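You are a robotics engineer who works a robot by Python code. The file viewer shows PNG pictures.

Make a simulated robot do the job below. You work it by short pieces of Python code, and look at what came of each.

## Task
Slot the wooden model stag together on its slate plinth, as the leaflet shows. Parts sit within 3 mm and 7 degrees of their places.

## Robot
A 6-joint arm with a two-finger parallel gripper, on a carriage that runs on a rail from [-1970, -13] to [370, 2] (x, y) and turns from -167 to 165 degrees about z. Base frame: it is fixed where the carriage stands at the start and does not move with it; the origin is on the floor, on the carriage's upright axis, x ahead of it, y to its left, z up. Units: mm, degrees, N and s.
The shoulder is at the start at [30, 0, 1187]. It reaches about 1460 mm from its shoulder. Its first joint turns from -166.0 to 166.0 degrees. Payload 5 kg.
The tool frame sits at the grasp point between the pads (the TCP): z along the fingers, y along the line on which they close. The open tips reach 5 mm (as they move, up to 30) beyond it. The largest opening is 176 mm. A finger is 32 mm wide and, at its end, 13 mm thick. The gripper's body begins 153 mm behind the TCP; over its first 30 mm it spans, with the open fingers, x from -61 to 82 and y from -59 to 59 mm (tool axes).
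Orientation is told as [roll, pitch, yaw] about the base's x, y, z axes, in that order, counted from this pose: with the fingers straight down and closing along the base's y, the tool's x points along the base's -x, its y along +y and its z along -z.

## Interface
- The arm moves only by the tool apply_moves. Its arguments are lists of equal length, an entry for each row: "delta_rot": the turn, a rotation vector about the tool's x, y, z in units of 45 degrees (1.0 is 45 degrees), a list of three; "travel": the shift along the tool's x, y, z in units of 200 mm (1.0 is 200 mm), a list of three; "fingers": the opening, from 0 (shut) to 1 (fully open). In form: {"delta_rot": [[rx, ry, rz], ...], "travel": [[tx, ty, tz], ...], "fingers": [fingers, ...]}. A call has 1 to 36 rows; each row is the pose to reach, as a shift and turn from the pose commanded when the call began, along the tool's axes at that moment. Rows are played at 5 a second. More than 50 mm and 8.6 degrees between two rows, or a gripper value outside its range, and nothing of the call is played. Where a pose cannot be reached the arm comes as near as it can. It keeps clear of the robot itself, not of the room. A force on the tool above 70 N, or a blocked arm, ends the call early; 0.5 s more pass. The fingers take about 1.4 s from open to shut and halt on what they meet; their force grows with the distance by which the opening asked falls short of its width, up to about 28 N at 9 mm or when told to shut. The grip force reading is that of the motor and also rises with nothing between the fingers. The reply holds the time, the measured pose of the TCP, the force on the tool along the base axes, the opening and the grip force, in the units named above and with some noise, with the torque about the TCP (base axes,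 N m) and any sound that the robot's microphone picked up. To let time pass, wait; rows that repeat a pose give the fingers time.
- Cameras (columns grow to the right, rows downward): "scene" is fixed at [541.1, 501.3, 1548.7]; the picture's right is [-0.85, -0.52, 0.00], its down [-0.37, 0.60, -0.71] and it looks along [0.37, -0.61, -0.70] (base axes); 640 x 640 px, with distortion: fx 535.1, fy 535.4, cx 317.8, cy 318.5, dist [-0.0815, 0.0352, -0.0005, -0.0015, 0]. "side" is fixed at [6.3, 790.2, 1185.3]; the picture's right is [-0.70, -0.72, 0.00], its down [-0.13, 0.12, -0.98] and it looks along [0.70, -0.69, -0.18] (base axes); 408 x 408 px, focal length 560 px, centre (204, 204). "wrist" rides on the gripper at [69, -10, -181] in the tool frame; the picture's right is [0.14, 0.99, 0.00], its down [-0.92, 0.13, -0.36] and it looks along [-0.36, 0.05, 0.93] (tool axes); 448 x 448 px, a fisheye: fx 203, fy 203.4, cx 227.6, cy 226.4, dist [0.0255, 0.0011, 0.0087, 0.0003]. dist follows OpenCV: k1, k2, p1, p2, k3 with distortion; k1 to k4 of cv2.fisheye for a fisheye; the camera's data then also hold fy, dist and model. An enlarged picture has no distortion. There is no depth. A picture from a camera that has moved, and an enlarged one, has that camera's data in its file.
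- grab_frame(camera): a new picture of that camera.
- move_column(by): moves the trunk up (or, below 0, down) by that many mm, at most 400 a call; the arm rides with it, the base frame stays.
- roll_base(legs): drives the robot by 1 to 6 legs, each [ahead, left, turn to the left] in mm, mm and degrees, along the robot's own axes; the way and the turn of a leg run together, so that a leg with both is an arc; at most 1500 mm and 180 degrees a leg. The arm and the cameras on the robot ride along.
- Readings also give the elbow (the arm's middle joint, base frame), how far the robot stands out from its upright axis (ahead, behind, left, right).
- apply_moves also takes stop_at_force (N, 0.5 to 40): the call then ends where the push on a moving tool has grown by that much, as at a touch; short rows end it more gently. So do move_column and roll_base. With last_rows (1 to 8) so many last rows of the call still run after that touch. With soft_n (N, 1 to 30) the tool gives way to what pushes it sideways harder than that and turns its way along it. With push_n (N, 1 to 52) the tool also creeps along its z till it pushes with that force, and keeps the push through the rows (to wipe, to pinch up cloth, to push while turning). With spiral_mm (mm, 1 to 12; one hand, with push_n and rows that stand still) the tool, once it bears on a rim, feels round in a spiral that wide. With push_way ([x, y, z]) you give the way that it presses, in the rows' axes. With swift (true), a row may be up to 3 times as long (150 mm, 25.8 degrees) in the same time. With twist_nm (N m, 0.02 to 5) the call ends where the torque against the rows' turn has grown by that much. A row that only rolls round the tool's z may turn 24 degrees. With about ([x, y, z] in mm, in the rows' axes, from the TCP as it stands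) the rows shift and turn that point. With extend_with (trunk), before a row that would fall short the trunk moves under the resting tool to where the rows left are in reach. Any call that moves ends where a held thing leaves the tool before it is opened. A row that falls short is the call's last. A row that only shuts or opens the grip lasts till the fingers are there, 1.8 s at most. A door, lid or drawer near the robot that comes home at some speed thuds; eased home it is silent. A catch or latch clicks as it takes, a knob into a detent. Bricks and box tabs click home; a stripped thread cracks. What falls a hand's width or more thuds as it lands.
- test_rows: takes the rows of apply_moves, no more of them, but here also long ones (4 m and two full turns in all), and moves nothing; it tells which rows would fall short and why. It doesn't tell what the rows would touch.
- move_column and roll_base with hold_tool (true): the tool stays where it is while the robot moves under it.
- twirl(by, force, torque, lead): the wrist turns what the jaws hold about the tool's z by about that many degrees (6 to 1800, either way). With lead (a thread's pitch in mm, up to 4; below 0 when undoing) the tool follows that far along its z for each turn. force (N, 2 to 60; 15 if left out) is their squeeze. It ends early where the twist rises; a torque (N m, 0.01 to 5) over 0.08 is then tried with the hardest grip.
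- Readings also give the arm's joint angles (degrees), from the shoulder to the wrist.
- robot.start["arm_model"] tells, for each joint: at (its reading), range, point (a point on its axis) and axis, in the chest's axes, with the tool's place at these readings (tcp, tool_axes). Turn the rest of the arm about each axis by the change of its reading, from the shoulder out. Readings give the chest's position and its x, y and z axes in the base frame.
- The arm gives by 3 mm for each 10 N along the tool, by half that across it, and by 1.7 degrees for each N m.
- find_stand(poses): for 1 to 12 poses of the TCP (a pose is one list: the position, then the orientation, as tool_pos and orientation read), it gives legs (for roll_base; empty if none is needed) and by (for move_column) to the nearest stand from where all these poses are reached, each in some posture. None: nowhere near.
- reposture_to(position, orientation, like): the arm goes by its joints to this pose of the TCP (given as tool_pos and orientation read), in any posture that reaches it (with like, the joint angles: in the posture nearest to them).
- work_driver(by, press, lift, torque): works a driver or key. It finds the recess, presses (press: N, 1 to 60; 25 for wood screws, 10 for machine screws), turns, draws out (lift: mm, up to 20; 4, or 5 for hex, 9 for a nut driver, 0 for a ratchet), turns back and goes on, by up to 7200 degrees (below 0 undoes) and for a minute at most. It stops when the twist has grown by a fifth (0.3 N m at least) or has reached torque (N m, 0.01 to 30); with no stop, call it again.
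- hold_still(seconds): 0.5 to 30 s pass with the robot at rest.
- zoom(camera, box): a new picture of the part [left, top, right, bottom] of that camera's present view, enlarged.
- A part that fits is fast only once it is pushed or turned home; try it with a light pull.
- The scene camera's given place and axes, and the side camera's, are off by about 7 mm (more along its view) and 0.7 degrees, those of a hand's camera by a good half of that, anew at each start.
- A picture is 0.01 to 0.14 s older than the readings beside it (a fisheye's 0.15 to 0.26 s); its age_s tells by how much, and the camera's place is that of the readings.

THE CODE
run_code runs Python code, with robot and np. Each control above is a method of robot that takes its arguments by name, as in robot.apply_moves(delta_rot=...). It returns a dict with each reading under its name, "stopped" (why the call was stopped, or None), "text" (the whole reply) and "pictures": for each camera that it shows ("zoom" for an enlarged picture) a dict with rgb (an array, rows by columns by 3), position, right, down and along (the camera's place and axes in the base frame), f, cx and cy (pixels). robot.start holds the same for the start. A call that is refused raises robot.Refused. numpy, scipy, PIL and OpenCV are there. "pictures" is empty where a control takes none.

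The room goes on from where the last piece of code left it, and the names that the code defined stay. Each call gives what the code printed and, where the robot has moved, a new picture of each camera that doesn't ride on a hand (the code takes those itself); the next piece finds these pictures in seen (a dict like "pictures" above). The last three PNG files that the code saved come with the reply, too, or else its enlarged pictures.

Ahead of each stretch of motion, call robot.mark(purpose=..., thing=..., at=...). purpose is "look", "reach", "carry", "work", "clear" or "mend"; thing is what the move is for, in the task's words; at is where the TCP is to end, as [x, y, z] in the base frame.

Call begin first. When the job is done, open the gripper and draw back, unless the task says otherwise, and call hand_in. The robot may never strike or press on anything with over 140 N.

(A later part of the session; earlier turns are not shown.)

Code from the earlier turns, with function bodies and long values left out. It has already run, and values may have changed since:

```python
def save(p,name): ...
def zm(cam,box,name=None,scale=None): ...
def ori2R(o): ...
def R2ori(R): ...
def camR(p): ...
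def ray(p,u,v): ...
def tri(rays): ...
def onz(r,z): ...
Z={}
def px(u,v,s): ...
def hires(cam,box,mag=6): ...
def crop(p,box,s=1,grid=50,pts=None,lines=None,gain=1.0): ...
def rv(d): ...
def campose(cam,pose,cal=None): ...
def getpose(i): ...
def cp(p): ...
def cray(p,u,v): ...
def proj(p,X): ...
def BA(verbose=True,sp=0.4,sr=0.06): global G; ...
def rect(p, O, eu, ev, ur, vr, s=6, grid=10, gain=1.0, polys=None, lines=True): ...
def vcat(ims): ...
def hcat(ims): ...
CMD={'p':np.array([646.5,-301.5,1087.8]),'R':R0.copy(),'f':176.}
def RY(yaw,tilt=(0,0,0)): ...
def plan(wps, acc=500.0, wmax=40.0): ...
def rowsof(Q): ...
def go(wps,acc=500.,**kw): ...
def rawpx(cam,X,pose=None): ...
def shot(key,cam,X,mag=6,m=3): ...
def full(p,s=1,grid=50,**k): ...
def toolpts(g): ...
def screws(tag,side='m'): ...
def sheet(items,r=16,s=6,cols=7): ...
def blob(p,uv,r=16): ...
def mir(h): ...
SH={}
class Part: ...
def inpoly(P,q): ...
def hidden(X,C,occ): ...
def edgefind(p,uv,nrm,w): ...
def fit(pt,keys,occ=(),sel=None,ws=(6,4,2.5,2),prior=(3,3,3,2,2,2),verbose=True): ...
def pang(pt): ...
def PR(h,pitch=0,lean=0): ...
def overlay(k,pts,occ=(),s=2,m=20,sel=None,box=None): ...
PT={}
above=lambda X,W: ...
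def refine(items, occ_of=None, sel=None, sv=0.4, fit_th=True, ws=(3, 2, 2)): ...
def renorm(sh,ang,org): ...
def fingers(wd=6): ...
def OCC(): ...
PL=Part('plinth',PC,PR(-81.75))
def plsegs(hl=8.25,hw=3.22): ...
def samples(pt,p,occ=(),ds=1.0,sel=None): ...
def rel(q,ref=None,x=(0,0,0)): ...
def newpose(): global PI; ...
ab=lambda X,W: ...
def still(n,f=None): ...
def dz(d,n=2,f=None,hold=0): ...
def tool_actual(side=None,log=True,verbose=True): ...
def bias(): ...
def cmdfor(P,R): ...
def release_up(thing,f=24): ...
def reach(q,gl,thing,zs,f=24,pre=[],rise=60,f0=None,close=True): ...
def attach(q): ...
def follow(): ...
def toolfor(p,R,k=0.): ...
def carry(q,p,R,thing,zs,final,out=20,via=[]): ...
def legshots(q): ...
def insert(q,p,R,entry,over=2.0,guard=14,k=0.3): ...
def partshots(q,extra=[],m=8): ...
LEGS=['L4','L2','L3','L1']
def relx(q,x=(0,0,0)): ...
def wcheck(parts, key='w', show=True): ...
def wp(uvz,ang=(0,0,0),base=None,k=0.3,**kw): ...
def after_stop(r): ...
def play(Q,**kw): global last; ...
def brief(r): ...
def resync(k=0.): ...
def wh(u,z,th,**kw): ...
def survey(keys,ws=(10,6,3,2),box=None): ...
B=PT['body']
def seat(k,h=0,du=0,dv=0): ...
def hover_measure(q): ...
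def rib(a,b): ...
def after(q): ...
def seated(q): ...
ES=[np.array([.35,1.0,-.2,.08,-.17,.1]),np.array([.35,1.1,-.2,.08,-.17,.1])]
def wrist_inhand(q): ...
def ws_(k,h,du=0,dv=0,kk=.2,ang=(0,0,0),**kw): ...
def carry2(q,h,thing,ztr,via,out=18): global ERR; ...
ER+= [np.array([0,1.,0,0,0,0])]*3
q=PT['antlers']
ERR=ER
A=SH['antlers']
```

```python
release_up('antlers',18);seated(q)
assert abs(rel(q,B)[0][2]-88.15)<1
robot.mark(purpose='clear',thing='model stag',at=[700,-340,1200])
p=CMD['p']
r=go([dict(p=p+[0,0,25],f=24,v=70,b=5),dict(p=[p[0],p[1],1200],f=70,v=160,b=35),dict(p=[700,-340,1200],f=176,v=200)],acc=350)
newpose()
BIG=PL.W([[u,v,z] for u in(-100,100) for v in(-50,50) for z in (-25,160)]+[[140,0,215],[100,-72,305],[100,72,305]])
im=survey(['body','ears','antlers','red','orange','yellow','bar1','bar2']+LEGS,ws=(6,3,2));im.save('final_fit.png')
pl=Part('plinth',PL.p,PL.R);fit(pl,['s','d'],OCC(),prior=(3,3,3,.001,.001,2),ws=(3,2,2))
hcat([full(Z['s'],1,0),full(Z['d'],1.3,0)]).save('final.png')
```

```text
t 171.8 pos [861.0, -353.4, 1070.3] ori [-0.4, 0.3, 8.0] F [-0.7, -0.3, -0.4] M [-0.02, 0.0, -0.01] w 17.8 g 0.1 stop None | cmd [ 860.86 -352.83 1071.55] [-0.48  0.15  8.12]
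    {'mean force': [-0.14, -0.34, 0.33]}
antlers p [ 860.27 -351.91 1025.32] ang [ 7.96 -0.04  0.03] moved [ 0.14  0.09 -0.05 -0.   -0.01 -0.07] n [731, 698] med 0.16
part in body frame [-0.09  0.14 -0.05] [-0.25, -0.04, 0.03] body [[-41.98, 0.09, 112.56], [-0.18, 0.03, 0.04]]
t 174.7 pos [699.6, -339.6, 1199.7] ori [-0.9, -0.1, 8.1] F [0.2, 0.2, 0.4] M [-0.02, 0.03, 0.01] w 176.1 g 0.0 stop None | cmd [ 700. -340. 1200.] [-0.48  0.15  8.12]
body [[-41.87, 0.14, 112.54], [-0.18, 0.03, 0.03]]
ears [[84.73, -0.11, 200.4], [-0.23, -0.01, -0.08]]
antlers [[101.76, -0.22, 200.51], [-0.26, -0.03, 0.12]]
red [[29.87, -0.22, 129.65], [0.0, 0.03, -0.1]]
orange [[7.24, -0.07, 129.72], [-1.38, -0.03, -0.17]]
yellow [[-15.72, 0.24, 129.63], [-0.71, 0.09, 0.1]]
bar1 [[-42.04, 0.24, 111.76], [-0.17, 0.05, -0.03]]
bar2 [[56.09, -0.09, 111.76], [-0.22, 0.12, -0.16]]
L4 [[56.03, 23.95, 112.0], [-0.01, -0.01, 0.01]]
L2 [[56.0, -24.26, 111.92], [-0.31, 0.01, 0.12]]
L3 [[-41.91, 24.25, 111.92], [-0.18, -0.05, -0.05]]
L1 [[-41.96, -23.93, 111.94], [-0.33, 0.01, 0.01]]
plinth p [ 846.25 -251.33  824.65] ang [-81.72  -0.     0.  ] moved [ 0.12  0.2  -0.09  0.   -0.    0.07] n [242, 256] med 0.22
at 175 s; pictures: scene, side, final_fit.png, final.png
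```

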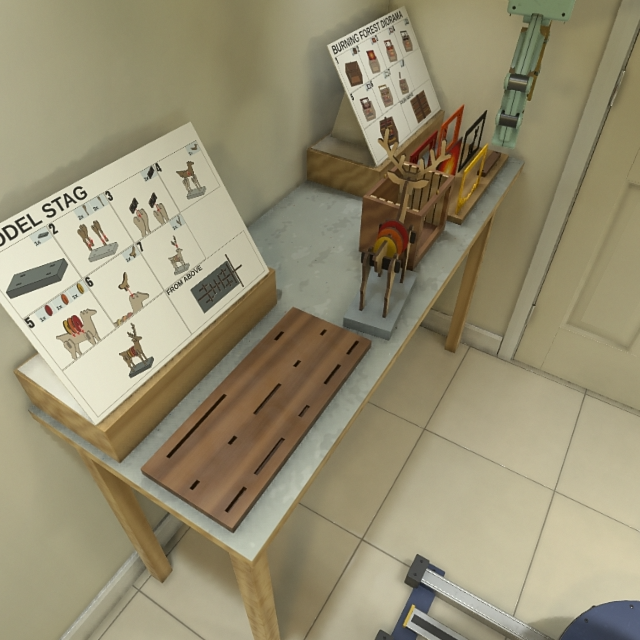

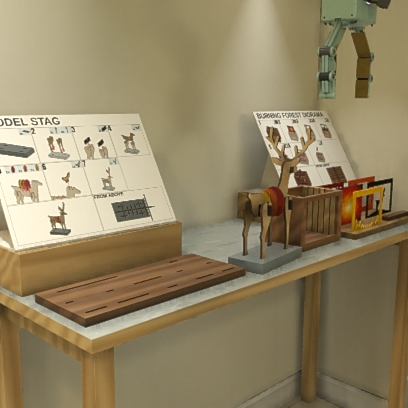

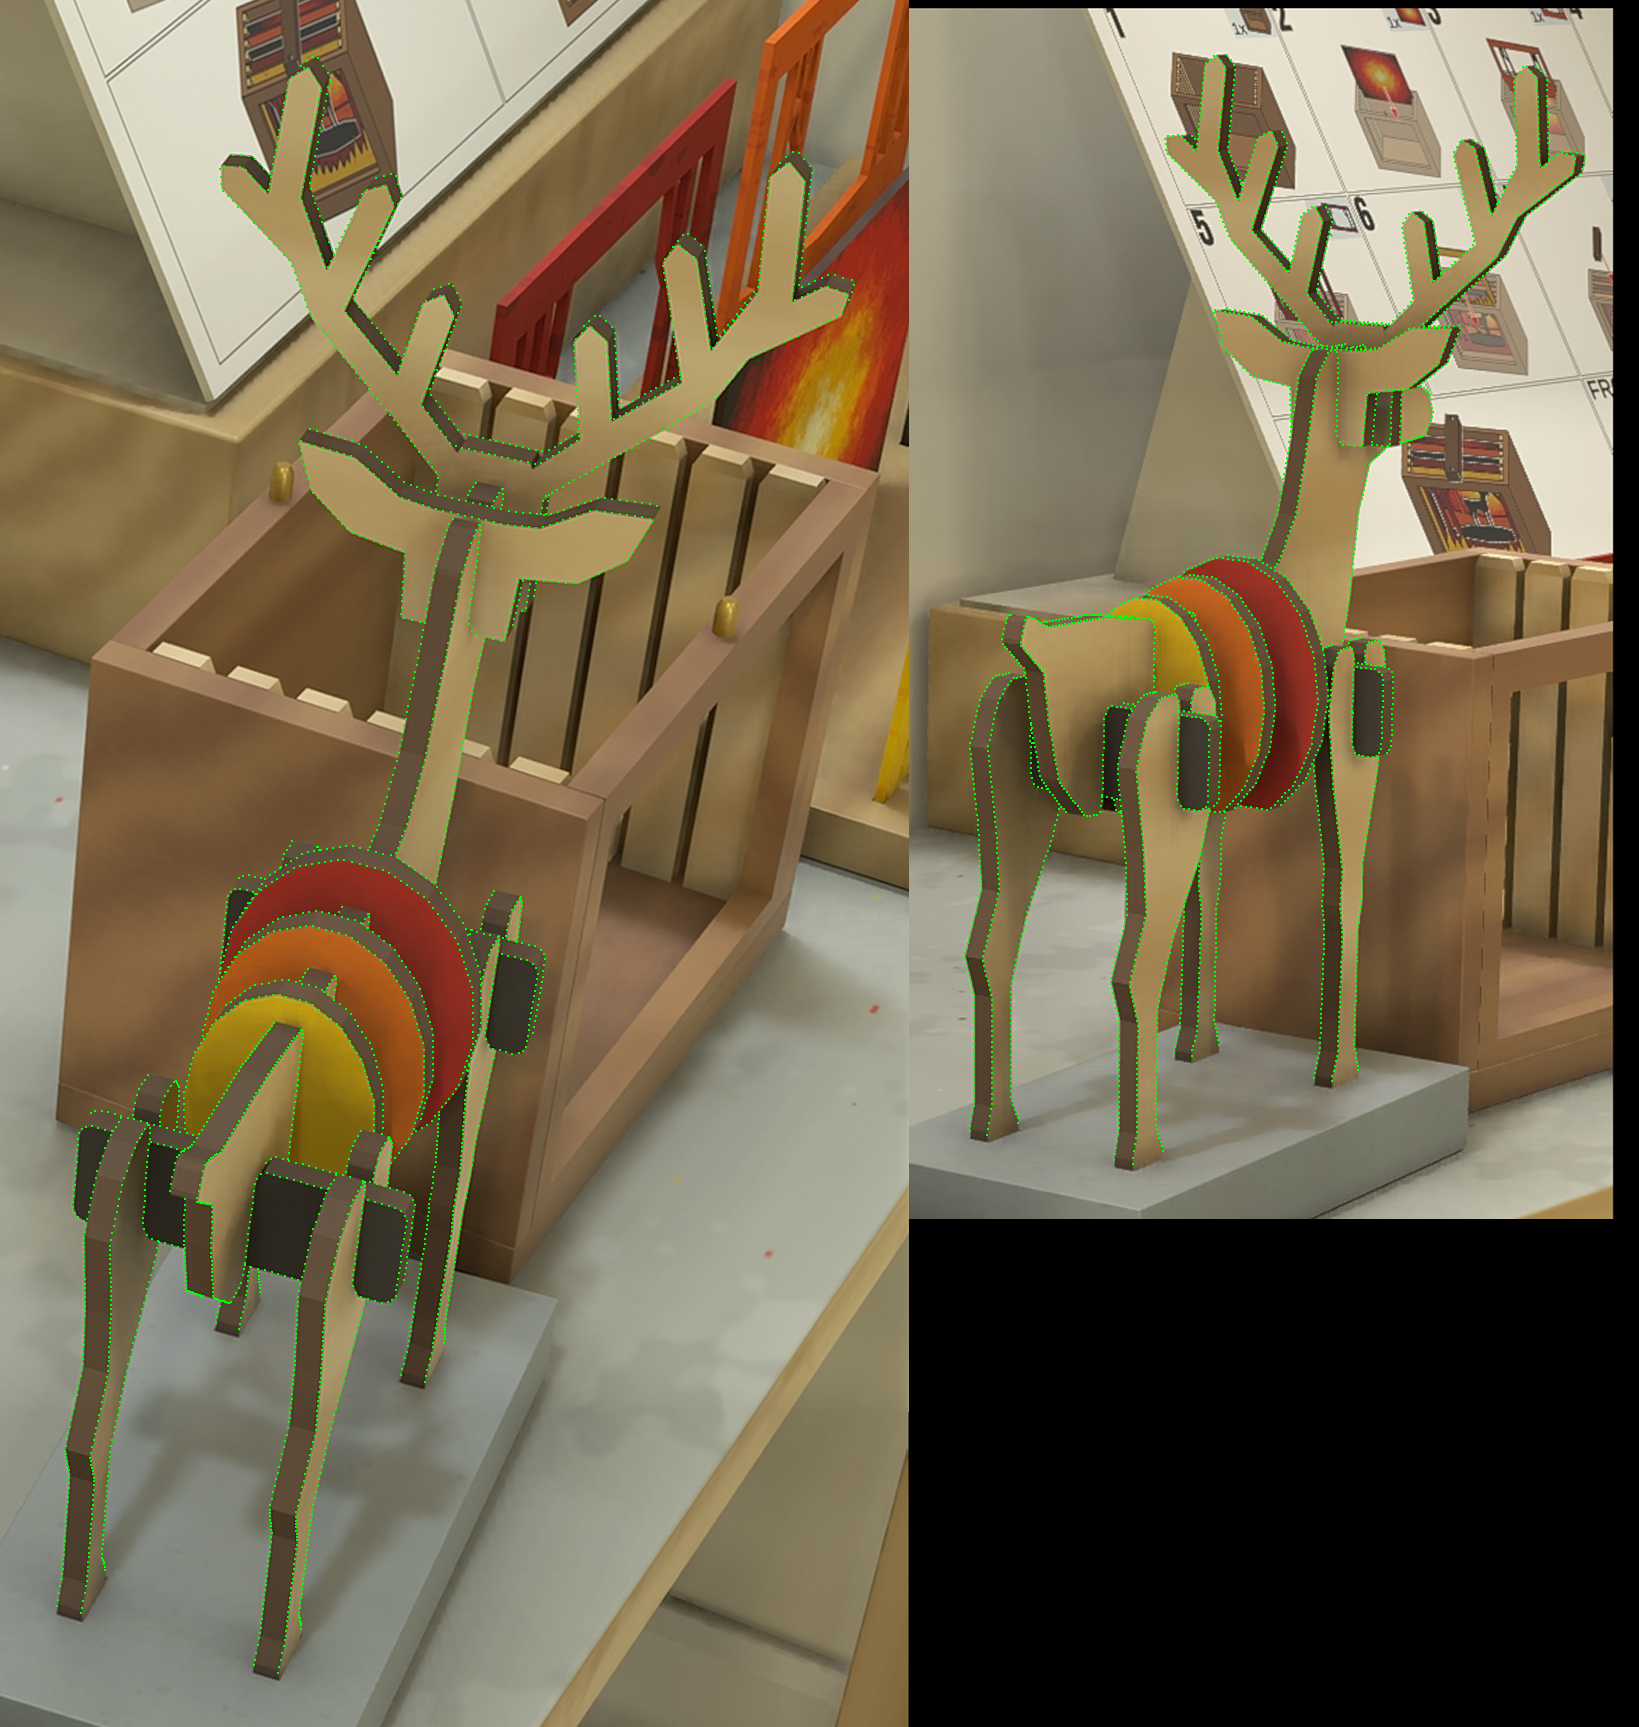

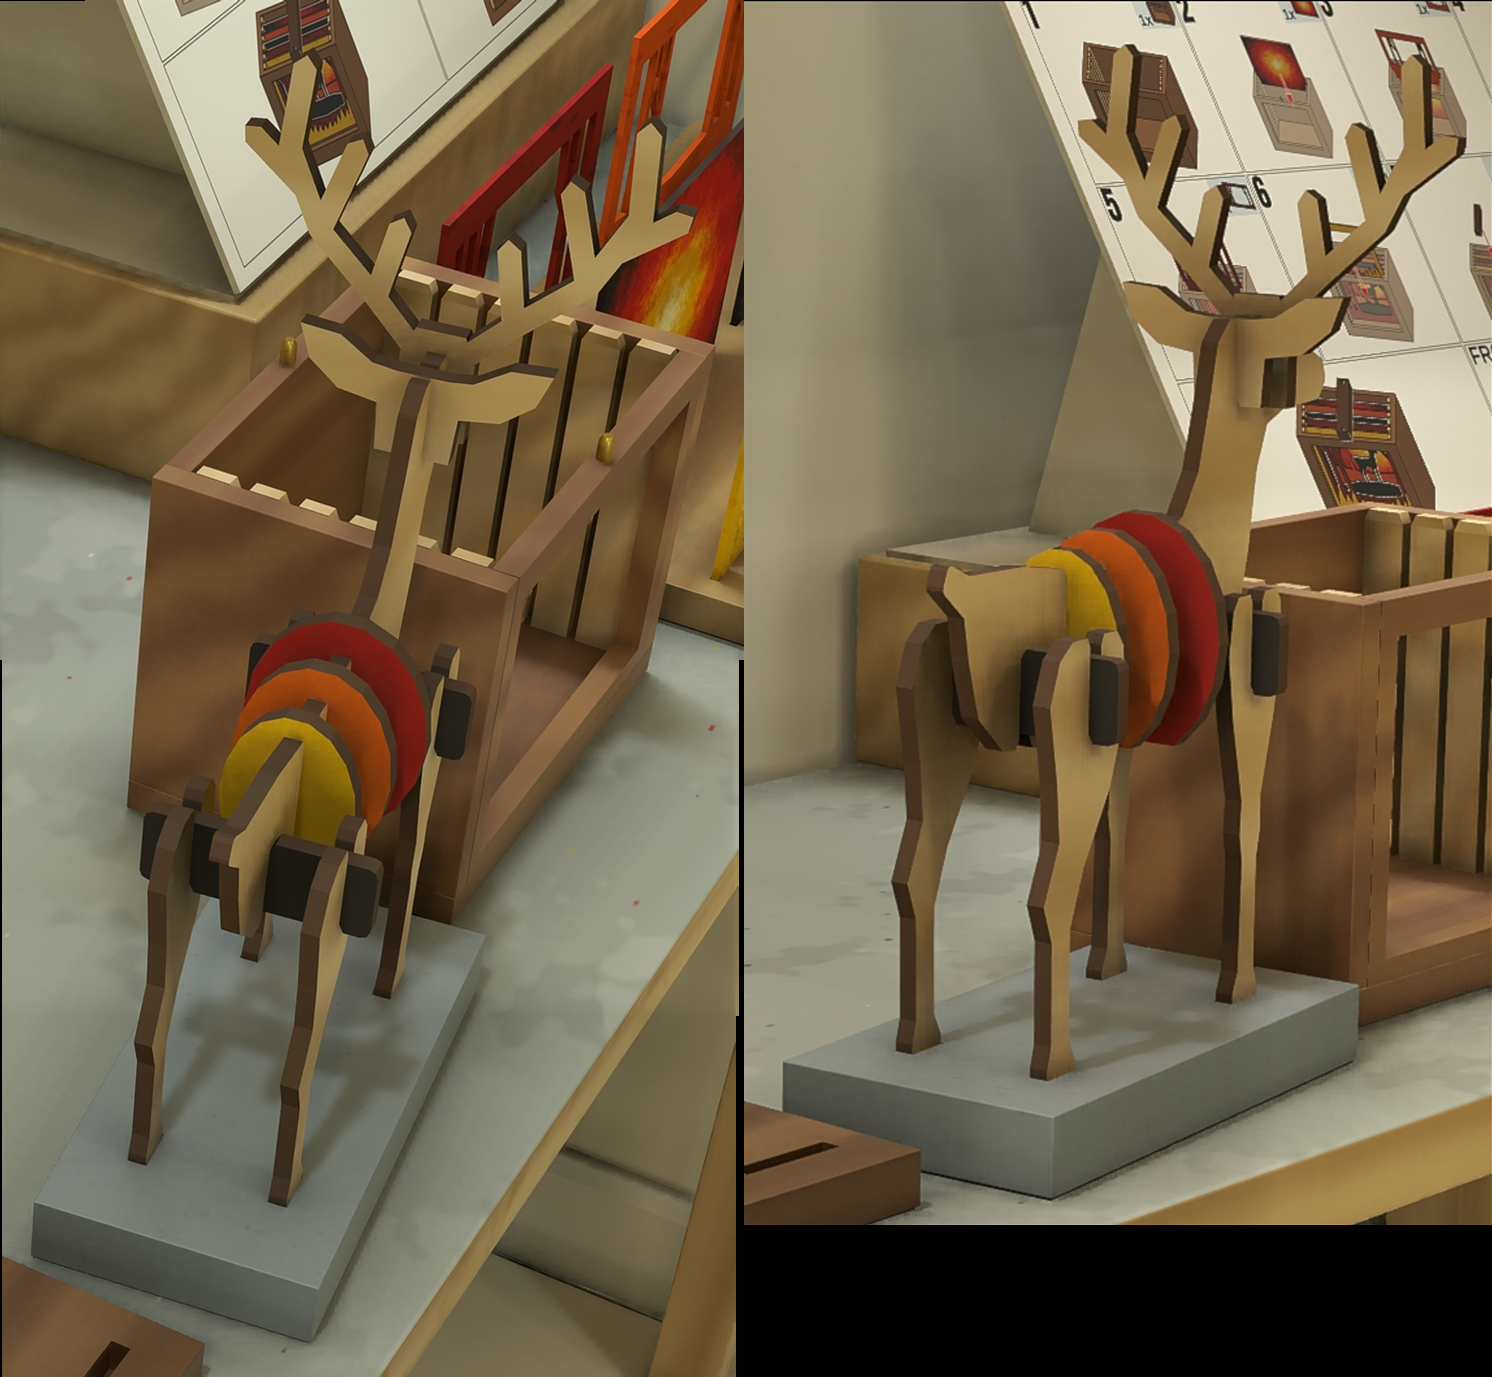

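Request:
hand_in()

```text
Handed in.
```

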